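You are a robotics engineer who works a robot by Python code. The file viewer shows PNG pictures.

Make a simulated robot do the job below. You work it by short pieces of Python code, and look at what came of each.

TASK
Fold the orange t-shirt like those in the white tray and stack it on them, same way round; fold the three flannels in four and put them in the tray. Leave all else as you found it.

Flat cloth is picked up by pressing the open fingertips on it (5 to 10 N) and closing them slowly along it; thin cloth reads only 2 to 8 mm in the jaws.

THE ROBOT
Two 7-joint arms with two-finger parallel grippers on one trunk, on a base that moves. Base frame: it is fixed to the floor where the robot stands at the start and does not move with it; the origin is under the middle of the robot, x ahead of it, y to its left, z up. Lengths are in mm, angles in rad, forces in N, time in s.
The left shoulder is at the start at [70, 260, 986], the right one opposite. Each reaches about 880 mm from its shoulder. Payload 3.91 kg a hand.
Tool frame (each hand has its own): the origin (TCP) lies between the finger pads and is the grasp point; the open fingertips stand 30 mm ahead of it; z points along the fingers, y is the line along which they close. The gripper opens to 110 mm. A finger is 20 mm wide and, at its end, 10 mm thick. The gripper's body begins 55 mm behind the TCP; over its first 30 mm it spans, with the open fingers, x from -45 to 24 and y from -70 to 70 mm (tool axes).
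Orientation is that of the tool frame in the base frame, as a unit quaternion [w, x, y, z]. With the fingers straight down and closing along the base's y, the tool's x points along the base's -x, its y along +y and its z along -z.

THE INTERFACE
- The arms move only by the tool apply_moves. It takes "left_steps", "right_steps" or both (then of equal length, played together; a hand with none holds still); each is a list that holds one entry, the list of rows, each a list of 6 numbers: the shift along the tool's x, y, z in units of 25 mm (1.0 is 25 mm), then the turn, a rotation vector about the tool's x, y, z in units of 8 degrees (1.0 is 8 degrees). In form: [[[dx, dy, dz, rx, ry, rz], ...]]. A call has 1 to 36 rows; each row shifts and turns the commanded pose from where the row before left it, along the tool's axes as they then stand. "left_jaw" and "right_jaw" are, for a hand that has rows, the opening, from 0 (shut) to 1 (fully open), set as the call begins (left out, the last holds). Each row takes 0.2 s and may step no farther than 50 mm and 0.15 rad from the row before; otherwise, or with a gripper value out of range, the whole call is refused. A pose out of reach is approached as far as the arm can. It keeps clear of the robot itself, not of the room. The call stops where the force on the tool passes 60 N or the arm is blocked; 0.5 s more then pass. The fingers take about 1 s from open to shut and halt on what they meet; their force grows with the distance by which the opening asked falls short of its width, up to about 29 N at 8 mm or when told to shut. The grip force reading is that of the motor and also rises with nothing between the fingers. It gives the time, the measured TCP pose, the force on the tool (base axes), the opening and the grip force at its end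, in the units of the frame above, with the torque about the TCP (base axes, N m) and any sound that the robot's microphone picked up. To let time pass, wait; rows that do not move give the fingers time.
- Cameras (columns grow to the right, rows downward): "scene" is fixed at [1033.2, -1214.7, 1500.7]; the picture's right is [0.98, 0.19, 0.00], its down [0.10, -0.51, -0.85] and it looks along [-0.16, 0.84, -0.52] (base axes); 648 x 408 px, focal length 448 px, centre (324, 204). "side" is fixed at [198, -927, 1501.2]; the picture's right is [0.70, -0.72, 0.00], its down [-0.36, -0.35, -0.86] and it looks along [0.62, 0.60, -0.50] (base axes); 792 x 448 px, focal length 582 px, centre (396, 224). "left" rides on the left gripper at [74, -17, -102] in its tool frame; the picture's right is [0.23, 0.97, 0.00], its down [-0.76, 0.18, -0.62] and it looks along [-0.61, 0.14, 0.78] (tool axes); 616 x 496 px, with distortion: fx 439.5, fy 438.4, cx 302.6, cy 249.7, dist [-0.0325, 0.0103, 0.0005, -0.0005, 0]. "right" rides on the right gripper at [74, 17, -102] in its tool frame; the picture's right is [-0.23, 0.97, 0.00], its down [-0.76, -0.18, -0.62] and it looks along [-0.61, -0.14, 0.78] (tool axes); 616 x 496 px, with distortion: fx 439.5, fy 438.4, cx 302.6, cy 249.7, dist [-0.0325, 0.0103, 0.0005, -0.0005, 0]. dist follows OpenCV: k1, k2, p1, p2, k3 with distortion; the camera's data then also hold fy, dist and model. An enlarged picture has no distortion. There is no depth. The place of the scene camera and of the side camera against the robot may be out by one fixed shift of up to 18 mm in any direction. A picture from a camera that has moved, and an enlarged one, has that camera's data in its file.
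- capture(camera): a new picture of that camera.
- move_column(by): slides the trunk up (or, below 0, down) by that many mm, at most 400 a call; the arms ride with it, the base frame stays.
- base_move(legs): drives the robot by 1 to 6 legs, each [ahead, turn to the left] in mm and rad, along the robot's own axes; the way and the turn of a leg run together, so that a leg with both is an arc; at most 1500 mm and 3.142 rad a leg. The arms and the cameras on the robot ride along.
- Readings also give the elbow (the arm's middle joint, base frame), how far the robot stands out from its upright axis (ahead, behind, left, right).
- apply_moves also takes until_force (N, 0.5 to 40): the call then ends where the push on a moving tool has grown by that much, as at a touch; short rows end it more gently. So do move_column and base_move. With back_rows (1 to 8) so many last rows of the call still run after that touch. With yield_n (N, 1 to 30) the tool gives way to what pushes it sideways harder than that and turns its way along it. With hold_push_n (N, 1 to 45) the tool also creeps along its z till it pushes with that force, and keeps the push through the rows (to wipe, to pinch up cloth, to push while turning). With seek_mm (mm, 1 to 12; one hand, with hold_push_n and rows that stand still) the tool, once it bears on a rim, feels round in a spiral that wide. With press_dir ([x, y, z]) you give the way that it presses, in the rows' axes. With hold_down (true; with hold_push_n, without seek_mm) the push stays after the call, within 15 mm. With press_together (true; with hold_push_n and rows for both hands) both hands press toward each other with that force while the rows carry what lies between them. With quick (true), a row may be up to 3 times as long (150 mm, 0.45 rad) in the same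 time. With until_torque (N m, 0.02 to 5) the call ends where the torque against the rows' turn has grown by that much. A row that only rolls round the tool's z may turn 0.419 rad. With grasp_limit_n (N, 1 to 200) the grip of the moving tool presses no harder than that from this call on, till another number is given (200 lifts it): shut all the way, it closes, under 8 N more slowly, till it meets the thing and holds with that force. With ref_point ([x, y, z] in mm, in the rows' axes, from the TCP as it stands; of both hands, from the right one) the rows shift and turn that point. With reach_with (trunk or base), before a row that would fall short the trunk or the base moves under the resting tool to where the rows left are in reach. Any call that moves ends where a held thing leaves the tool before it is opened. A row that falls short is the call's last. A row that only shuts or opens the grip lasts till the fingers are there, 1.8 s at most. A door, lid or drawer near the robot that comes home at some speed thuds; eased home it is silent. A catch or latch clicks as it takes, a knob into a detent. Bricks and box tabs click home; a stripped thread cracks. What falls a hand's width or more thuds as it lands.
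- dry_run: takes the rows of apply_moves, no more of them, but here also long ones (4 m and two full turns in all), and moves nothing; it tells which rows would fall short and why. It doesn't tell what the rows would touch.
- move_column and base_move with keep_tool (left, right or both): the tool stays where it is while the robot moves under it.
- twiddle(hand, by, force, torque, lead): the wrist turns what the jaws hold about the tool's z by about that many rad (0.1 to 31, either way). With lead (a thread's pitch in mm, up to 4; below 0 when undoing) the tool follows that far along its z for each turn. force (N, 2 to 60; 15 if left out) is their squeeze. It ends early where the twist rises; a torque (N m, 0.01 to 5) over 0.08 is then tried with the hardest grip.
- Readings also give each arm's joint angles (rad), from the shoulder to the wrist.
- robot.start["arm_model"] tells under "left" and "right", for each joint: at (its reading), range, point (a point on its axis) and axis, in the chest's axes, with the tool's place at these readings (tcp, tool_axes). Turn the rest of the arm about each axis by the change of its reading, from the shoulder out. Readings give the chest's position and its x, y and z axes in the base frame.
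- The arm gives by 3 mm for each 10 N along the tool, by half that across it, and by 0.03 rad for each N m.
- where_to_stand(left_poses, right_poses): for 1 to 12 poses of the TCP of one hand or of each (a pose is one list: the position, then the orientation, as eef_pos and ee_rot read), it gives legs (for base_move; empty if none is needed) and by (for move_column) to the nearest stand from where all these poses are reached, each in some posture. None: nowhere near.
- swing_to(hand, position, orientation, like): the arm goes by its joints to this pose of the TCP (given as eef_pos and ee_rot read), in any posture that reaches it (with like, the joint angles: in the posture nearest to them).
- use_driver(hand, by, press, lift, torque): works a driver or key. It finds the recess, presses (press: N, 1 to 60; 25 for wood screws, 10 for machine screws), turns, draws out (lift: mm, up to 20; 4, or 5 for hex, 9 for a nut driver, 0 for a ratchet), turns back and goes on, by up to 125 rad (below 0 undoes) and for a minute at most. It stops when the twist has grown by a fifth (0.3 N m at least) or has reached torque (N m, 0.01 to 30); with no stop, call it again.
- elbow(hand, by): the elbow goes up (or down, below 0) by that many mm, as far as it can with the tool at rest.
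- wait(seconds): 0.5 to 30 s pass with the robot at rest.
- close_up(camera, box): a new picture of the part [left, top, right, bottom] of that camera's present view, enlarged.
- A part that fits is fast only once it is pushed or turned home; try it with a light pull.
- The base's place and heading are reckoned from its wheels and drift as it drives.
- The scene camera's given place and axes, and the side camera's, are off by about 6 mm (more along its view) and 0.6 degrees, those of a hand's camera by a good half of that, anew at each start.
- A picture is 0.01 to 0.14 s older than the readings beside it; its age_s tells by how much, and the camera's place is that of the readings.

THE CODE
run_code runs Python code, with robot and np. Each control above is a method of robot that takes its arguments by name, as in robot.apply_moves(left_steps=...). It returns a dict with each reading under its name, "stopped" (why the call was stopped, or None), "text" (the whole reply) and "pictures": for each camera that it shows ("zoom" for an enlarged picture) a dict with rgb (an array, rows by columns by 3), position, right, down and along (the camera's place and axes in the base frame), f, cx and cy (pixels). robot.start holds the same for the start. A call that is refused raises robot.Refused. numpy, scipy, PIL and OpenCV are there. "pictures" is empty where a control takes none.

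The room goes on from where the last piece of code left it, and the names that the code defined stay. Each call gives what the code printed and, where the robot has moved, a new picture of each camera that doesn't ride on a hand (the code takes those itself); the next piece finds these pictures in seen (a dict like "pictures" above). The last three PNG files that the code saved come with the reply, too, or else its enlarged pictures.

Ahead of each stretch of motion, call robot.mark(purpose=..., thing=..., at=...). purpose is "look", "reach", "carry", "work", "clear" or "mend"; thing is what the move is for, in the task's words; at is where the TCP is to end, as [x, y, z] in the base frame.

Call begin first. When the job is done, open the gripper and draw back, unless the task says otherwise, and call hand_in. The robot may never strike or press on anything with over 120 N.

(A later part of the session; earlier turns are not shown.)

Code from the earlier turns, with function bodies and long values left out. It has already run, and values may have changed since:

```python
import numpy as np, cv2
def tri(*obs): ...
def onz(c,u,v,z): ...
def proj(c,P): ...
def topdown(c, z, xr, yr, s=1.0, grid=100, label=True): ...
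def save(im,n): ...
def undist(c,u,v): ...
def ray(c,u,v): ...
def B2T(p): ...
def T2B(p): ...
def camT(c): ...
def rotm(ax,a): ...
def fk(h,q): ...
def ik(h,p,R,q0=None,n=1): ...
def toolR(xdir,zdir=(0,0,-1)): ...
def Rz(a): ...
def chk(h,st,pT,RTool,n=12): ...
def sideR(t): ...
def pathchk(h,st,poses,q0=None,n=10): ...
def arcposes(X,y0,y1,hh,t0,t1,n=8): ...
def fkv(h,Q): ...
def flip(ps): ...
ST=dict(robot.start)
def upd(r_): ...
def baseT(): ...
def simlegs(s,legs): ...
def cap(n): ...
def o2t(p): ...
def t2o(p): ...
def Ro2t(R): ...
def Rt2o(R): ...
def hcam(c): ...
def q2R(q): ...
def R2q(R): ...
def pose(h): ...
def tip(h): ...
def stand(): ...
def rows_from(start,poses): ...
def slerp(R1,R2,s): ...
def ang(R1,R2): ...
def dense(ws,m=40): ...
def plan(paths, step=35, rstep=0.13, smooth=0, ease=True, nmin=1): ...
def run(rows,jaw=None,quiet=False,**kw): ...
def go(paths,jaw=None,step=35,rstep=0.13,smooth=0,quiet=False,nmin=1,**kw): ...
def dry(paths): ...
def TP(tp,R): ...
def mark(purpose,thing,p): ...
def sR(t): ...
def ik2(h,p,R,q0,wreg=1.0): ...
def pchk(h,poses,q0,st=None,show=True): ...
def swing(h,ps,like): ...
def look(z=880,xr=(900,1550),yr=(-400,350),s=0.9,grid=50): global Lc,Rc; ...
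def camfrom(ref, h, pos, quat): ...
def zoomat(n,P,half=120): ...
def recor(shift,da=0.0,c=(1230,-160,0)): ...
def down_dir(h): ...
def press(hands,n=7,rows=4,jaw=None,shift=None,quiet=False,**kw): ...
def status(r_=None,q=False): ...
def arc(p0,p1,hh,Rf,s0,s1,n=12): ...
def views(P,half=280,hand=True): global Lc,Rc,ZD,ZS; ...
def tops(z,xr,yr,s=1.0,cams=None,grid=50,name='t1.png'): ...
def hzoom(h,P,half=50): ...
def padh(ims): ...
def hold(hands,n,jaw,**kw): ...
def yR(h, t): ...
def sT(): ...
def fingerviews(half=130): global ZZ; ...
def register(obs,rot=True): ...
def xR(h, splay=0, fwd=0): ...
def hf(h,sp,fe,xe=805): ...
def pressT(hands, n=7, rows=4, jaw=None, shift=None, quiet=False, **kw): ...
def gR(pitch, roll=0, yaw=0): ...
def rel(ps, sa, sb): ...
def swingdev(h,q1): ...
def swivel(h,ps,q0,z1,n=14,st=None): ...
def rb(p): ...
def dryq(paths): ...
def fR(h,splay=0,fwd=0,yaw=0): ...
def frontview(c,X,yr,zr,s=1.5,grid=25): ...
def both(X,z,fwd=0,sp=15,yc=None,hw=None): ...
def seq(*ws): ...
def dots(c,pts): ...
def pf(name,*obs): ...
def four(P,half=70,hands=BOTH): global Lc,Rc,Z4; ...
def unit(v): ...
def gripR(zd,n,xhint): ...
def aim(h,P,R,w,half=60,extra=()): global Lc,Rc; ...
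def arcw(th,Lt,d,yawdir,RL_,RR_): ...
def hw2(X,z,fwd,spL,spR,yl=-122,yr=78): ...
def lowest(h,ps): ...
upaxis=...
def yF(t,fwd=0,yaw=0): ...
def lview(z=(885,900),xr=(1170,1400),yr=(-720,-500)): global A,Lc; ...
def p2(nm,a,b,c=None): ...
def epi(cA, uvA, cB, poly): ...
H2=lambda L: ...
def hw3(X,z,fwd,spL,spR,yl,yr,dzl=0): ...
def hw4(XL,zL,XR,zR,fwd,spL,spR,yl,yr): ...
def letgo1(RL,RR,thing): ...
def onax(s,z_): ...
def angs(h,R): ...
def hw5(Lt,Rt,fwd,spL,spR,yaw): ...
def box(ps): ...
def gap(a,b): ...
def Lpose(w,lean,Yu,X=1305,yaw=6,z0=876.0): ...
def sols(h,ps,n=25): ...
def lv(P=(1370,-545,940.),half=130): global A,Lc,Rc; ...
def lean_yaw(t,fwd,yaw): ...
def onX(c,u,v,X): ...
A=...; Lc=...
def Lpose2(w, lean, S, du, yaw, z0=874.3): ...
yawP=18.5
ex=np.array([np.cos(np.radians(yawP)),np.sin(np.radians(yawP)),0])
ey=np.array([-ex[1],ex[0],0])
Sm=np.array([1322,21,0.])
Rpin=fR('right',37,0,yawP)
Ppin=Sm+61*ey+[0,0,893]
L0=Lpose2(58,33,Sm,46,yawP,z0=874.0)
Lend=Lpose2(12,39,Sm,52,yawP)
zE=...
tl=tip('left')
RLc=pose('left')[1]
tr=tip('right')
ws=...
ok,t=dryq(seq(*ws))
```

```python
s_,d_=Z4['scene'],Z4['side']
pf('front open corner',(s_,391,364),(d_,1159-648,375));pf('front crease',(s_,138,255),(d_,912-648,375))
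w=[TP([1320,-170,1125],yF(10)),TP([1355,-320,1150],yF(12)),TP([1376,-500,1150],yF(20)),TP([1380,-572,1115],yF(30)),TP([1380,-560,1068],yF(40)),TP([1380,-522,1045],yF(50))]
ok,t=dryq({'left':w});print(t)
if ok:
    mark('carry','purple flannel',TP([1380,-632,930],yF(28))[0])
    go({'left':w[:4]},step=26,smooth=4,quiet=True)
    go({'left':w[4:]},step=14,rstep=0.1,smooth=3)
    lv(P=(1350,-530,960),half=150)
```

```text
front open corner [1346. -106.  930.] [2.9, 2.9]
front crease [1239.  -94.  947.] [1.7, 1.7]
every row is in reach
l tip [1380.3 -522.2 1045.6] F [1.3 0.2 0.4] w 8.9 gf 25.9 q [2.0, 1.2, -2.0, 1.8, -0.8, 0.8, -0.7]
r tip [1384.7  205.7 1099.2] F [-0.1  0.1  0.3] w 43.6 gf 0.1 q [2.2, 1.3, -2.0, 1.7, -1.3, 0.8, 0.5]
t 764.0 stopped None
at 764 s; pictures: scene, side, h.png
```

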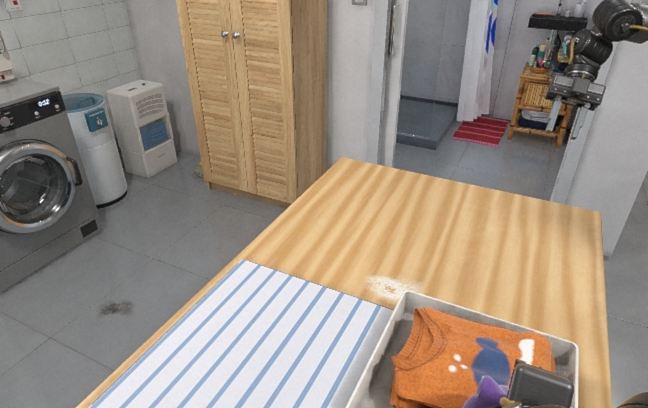

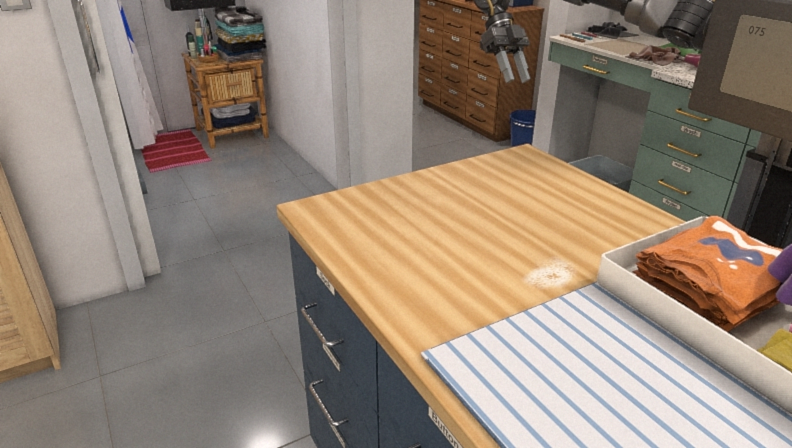

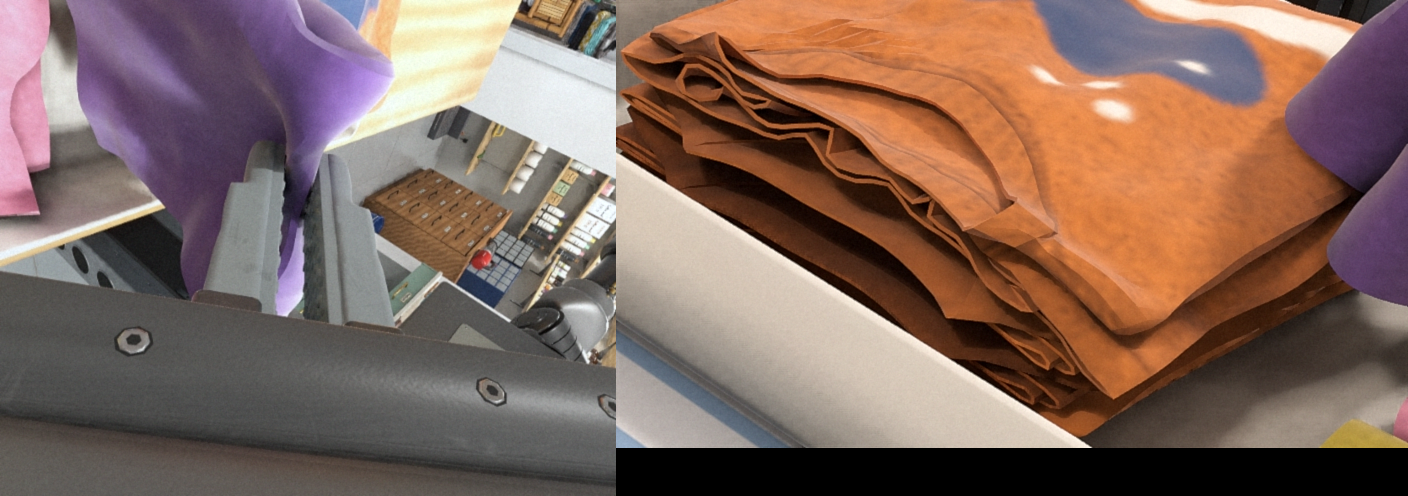

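```python
for z in (928,940):
    print(z,[onz(Lc,u,v,z).round() for u,v in ((75,20),(80,100),(102,150))])
print('side front crease',[onX(A,1330-616,255,X).round() for X in (1305,1315,1325)],[onX(A,1400-616,303,X).round() for X in (1315,1335)])
print('side back crease',[onX(A,1287-616,115,X).round() for X in (1305,1315,1325)],[onX(A,1365-616,192,X).round() for X in (1315,1335)])
print('pink edge',[onz(Lc,u,v,z).round() for u,v,z in ((48,20,900),(40,62,900),(12,110,900),(50,168,890),(38,213,912))])
```

```text
928 [array([1363., -537.,  928.]), array([1397., -537.,  928.]), array([1424., -527.,  928.])]
940 [array([1359., -543.,  940.]), array([1391., -543.,  940.]), array([1417., -534.,  940.])]
side front crease [array([1305., -516.,  955.]), array([1315., -512.,  949.]), array([1325., -508.,  943.])] [array([1315., -535.,  946.]), array([1335., -528.,  933.])]
side back crease [array([1305., -490.,  992.]), array([1315., -486.,  986.]), array([1325., -482.,  980.])] [array([1315., -514.,  974.]), array([1335., -507.,  962.])]
pink edge [array([1371., -534.,  900.]), array([1389., -540.,  900.]), array([1411., -555.,  900.]), array([1452., -537.,  890.]), array([1462., -556.,  912.])]
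at 764 s; pictures: none, as the robot has not moved
```

```python
w=[TP([1381,-529,1036],yF(48)),TP([1381,-541,1024],yF(46)),TP([1381,-571,1013],yF(43)),TP([1381,-604,992],yF(38)),TP([1381,-627,963],yF(32))]
w2=[TP([1381,-639,940],yF(28))]
ok,t=dryq({'left':w+w2});print(t)
if ok:
    go({'left':w},step=12,rstep=0.1,smooth=3,quiet=True)
    go({'left':w2},step=5,until_force=4)
    lv(P=(1350,-530,940),half=150)
```

```text
every row is in reach
l tip [1381.2 -639.   940.9] F [1.  0.2 0.1] w 8.9 gf 25.4 q [1.9, 1.2, -2.1, 1.7, -1.1, 0.5, -1.1]
r tip [1384.6  205.7 1099.2] F [ 0.  -0.1  0.3] w 43.6 gf 0.0 q [2.2, 1.3, -2.0, 1.7, -1.3, 0.8, 0.5]
t 768.9 stopped None
at 769 s; pictures: scene, side, h.png
```

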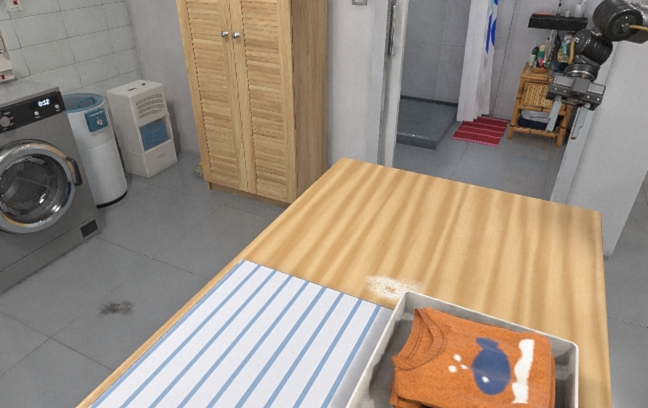

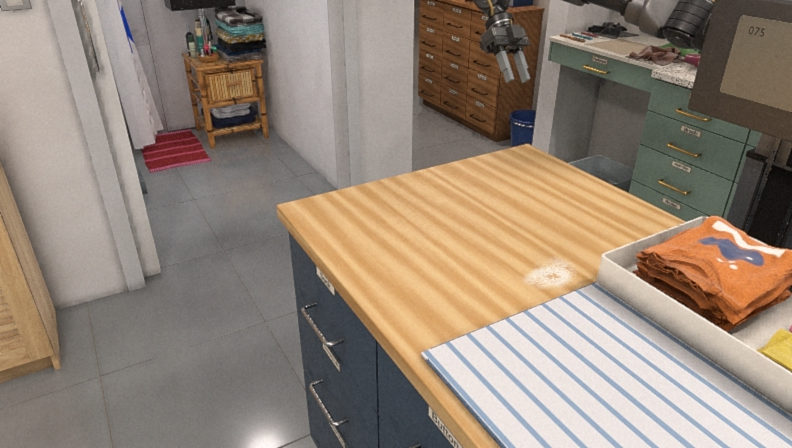

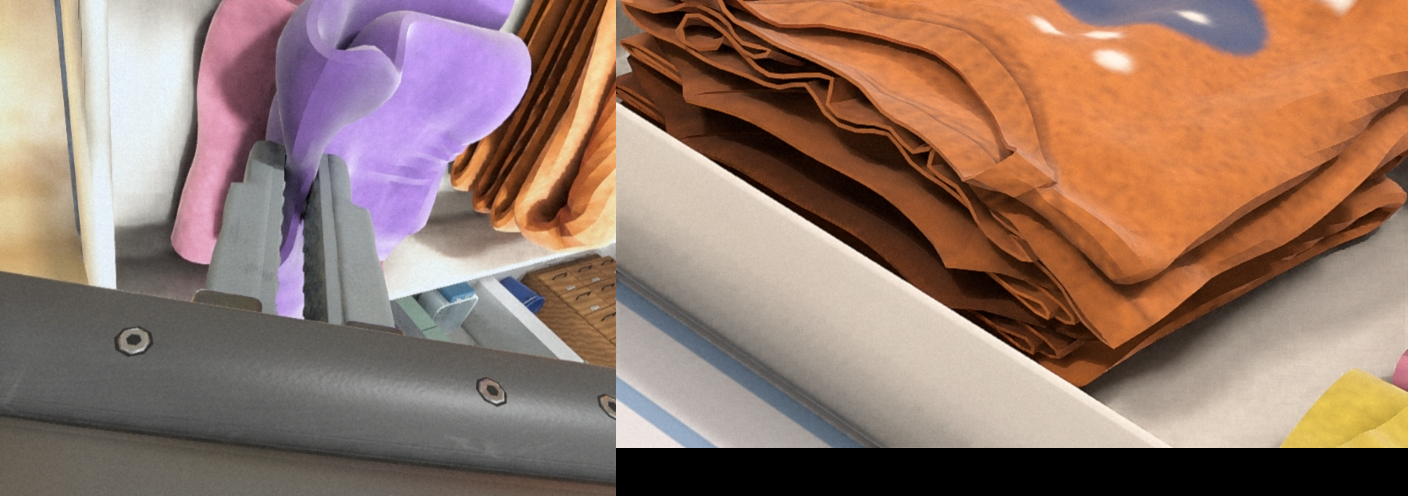

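```python
RL=yF(28)
go({'left':[TP([1381,-643,920],RL)]},step=4,until_force=2.5)
t_=tip('left')
mark('clear','purple flannel',TP([1330,-625,1090],yF(12))[0])
go({'left':[TP(t_+8*upaxis(RL),RL)]},jaw=30,nmin=2,quiet=True)
t_=tip('left')
w=[TP(t_+[0,-15,18],yF(22)),TP(t_+[-3,-19,52],yF(17)),TP([1340,-640,1040],yF(12,3))]
ok,t=dryq({'left':w});print(t)
if ok:
    go({'left':w},step=12,smooth=2)
    lv(P=(1350,-530,940),half=150)
    save(np.hstack([topdown(Lc,z_,(1280,1500),(-740,-460),2.5,grid=20) for z_ in (905,930)]),'t1.png')
```

```text
l tip [1381.2 -642.3  924.2] F [ 0.8 -0.8  2. ] w 8.9 gf 25.5 q [1.9, 1.2, -2.1, 1.6, -1.0, 0.5, -1.1]
r tip [1384.8  205.7 1099.3] F [0.  0.  0.2] w 43.6 gf 0.1 q [2.2, 1.3, -2.0, 1.7, -1.3, 0.8, 0.5]
t 770.9 stopped stopped in row 7 (left hand): the force on the tool changed by as much as was asked; the commanded pose now lies on the row's line, as far along as the tool got | stopped in row 7 (left hand): the force on the tool changed by as much as was asked; the commanded pose now lies on the row's line, as far along as the tool got
every row is in reach
l tip [1339.  -640.6 1040.4] F [ 0.6 -0.4  0.3] w 30.0 gf 0.1 q [2.2, 1.0, -2.2, 1.7, -1.3, 0.4, -0.9]
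r tip [1384.5  205.8 1099.2] F [0.  0.2 0.2] w 43.6 gf 0.0 q [2.2, 1.3, -2.0, 1.7, -1.3, 0.8, 0.5]
t 774.4 stopped None
at 774 s; pictures: scene, side, h.png, t1.png
```

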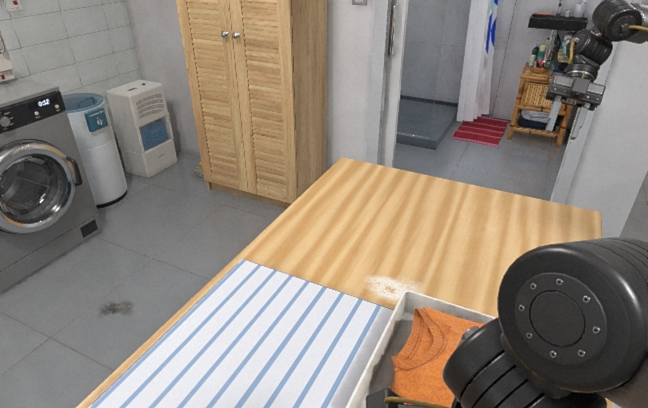

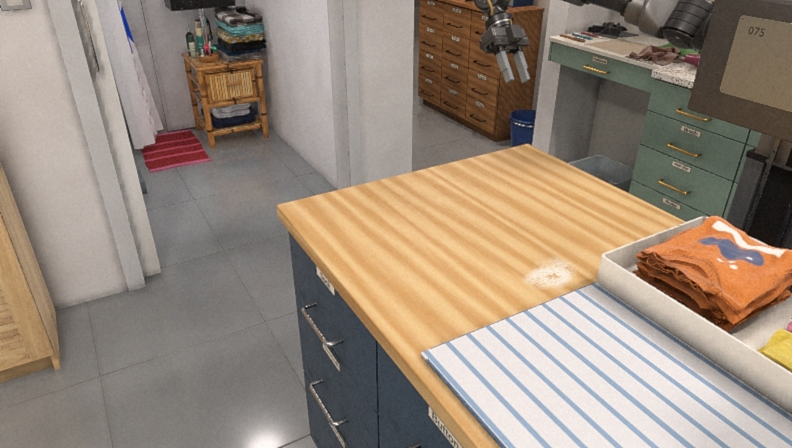

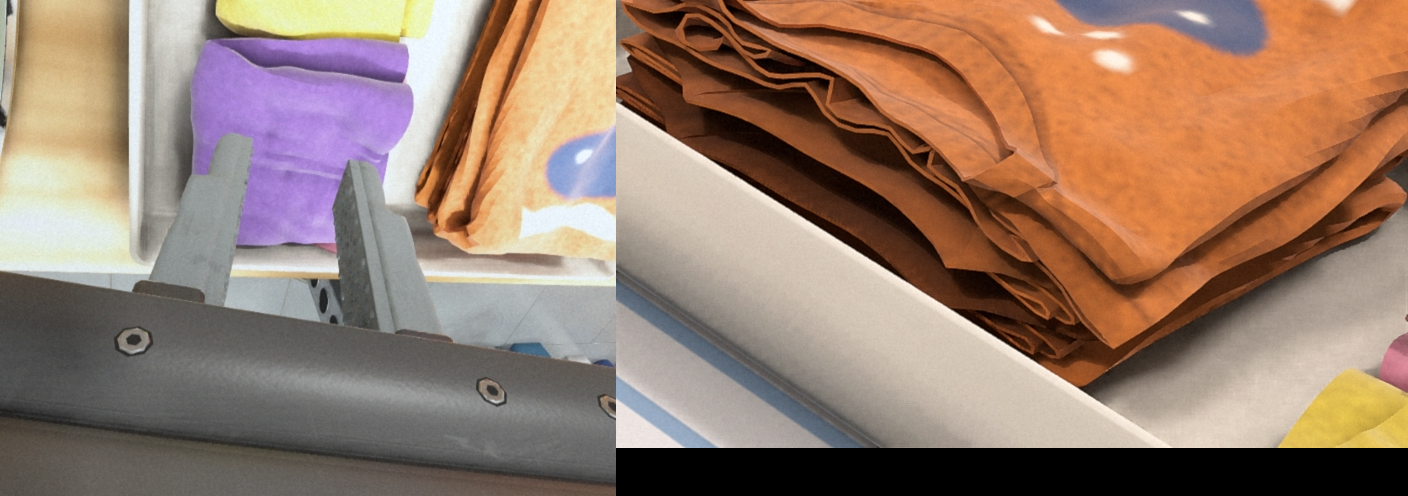

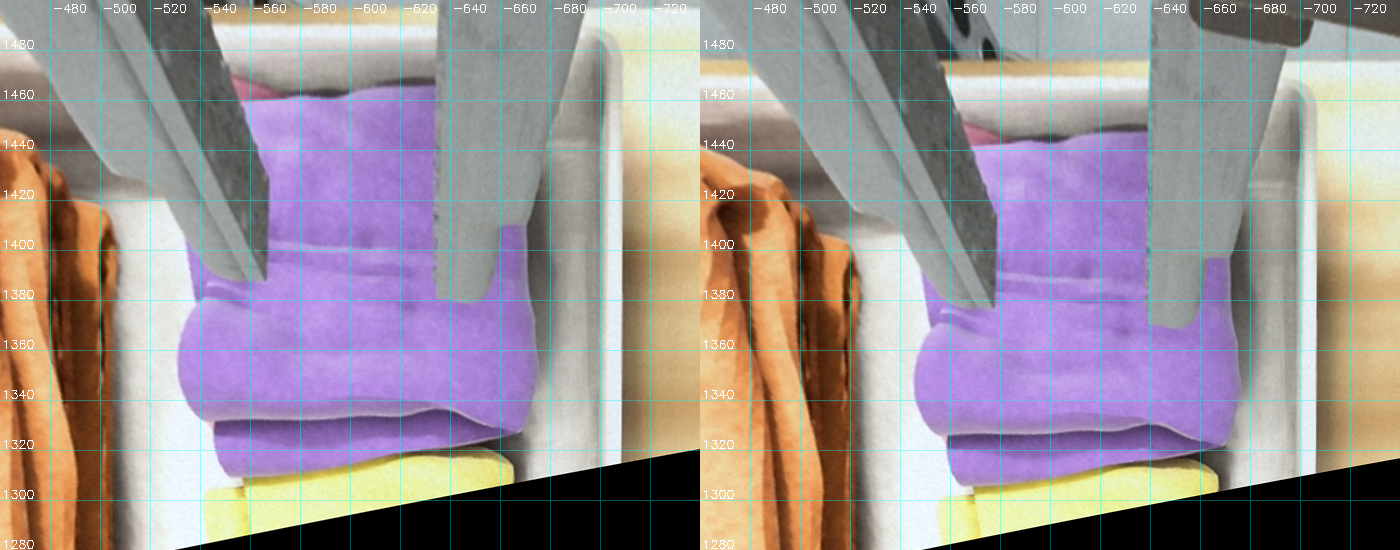

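```python
w=[TP([1325,-620,1120],yF(8,12)),TP([1320,-580,1200],yF(4,26))]
ok,t=dryq({'left':w});print(t)
if ok:
    mark('clear','purple flannel',w[-1][0])
    go({'left':w,'right':[pose('right')]*2},jaw=110,step=26,smooth=3)
    robot.wait(seconds=2)
    Lc=hcam(cap('left'));c=hzoom('left',np.array([1320,-600,920.]),170)
    save(padh([Lc['rgb'],c['rgb']]),'h.png')
    save(topdown(Lc,925,(1130,1520),(-900,-260),1.6,grid=50),'t1.png')
    views(np.array([1320,-430,950.]),200,hand=False)
```

```text
every row is in reach
l tip [1320.1 -580.3 1199.1] F [ 0.4 -0.5  0.1] w 109.6 gf 0.0 q [2.6, 0.9, -2.1, 1.9, -1.3, 0.3, -0.6]
r tip [1384.6  205.8 1099. ] F [ 0.  -0.1  0.4] w 109.6 gf 0.1 q [2.2, 1.3, -2.0, 1.7, -1.3, 0.8, 0.5]
t 777.0 stopped None
at 779 s; pictures: scene, side, h.png, t1.png, z.png
```

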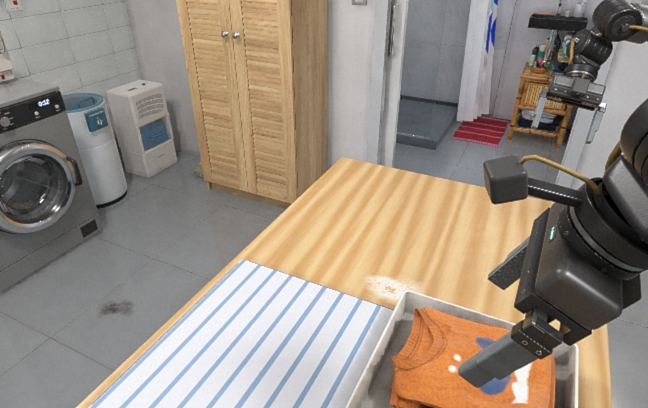

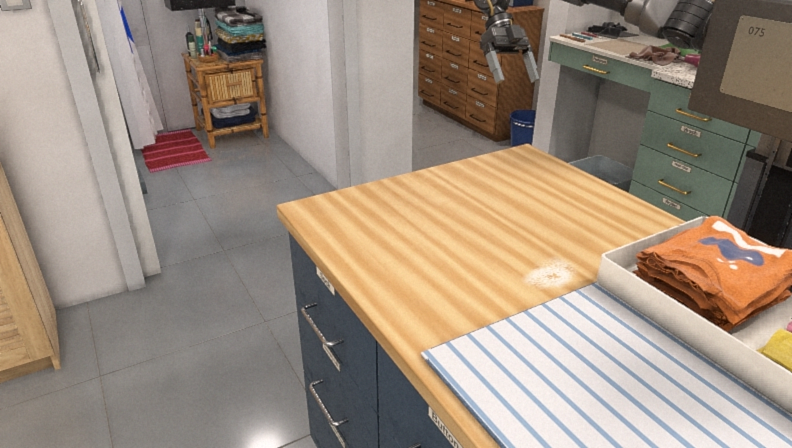

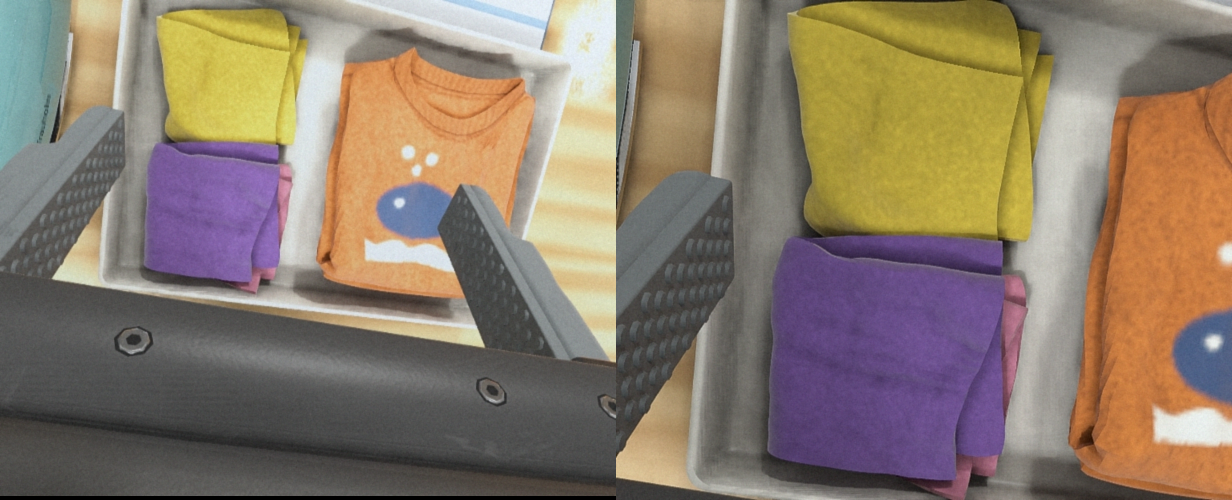

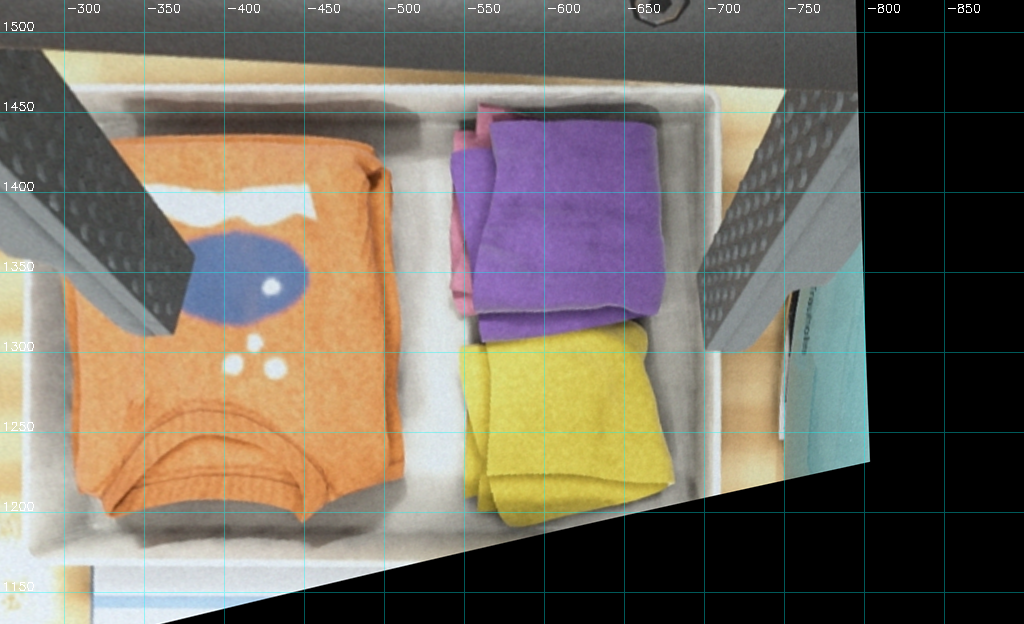

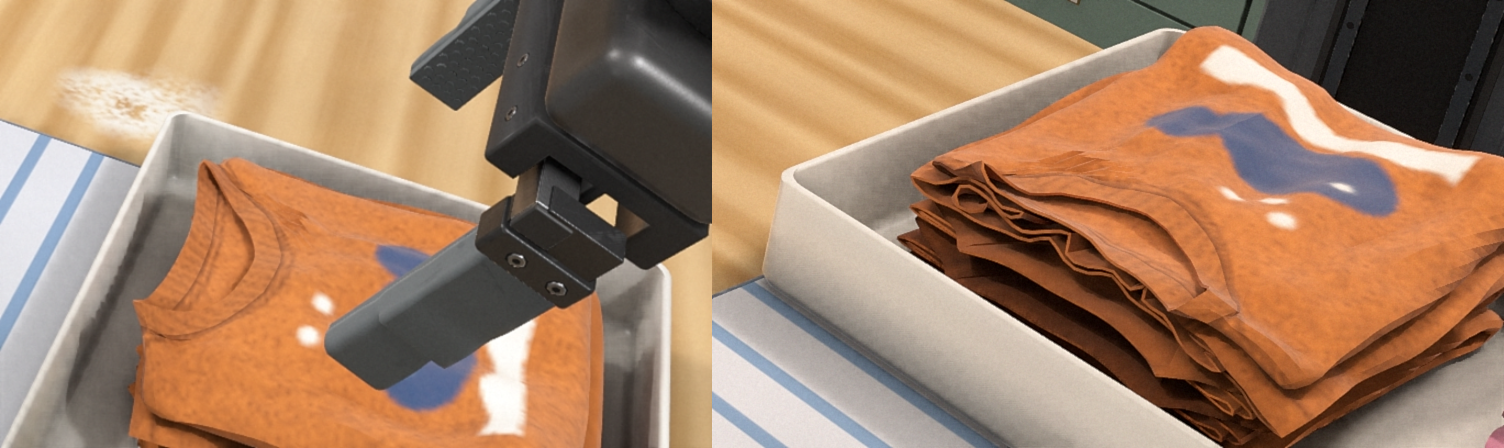

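Request:
hand_in()

```text
Handed in.
```

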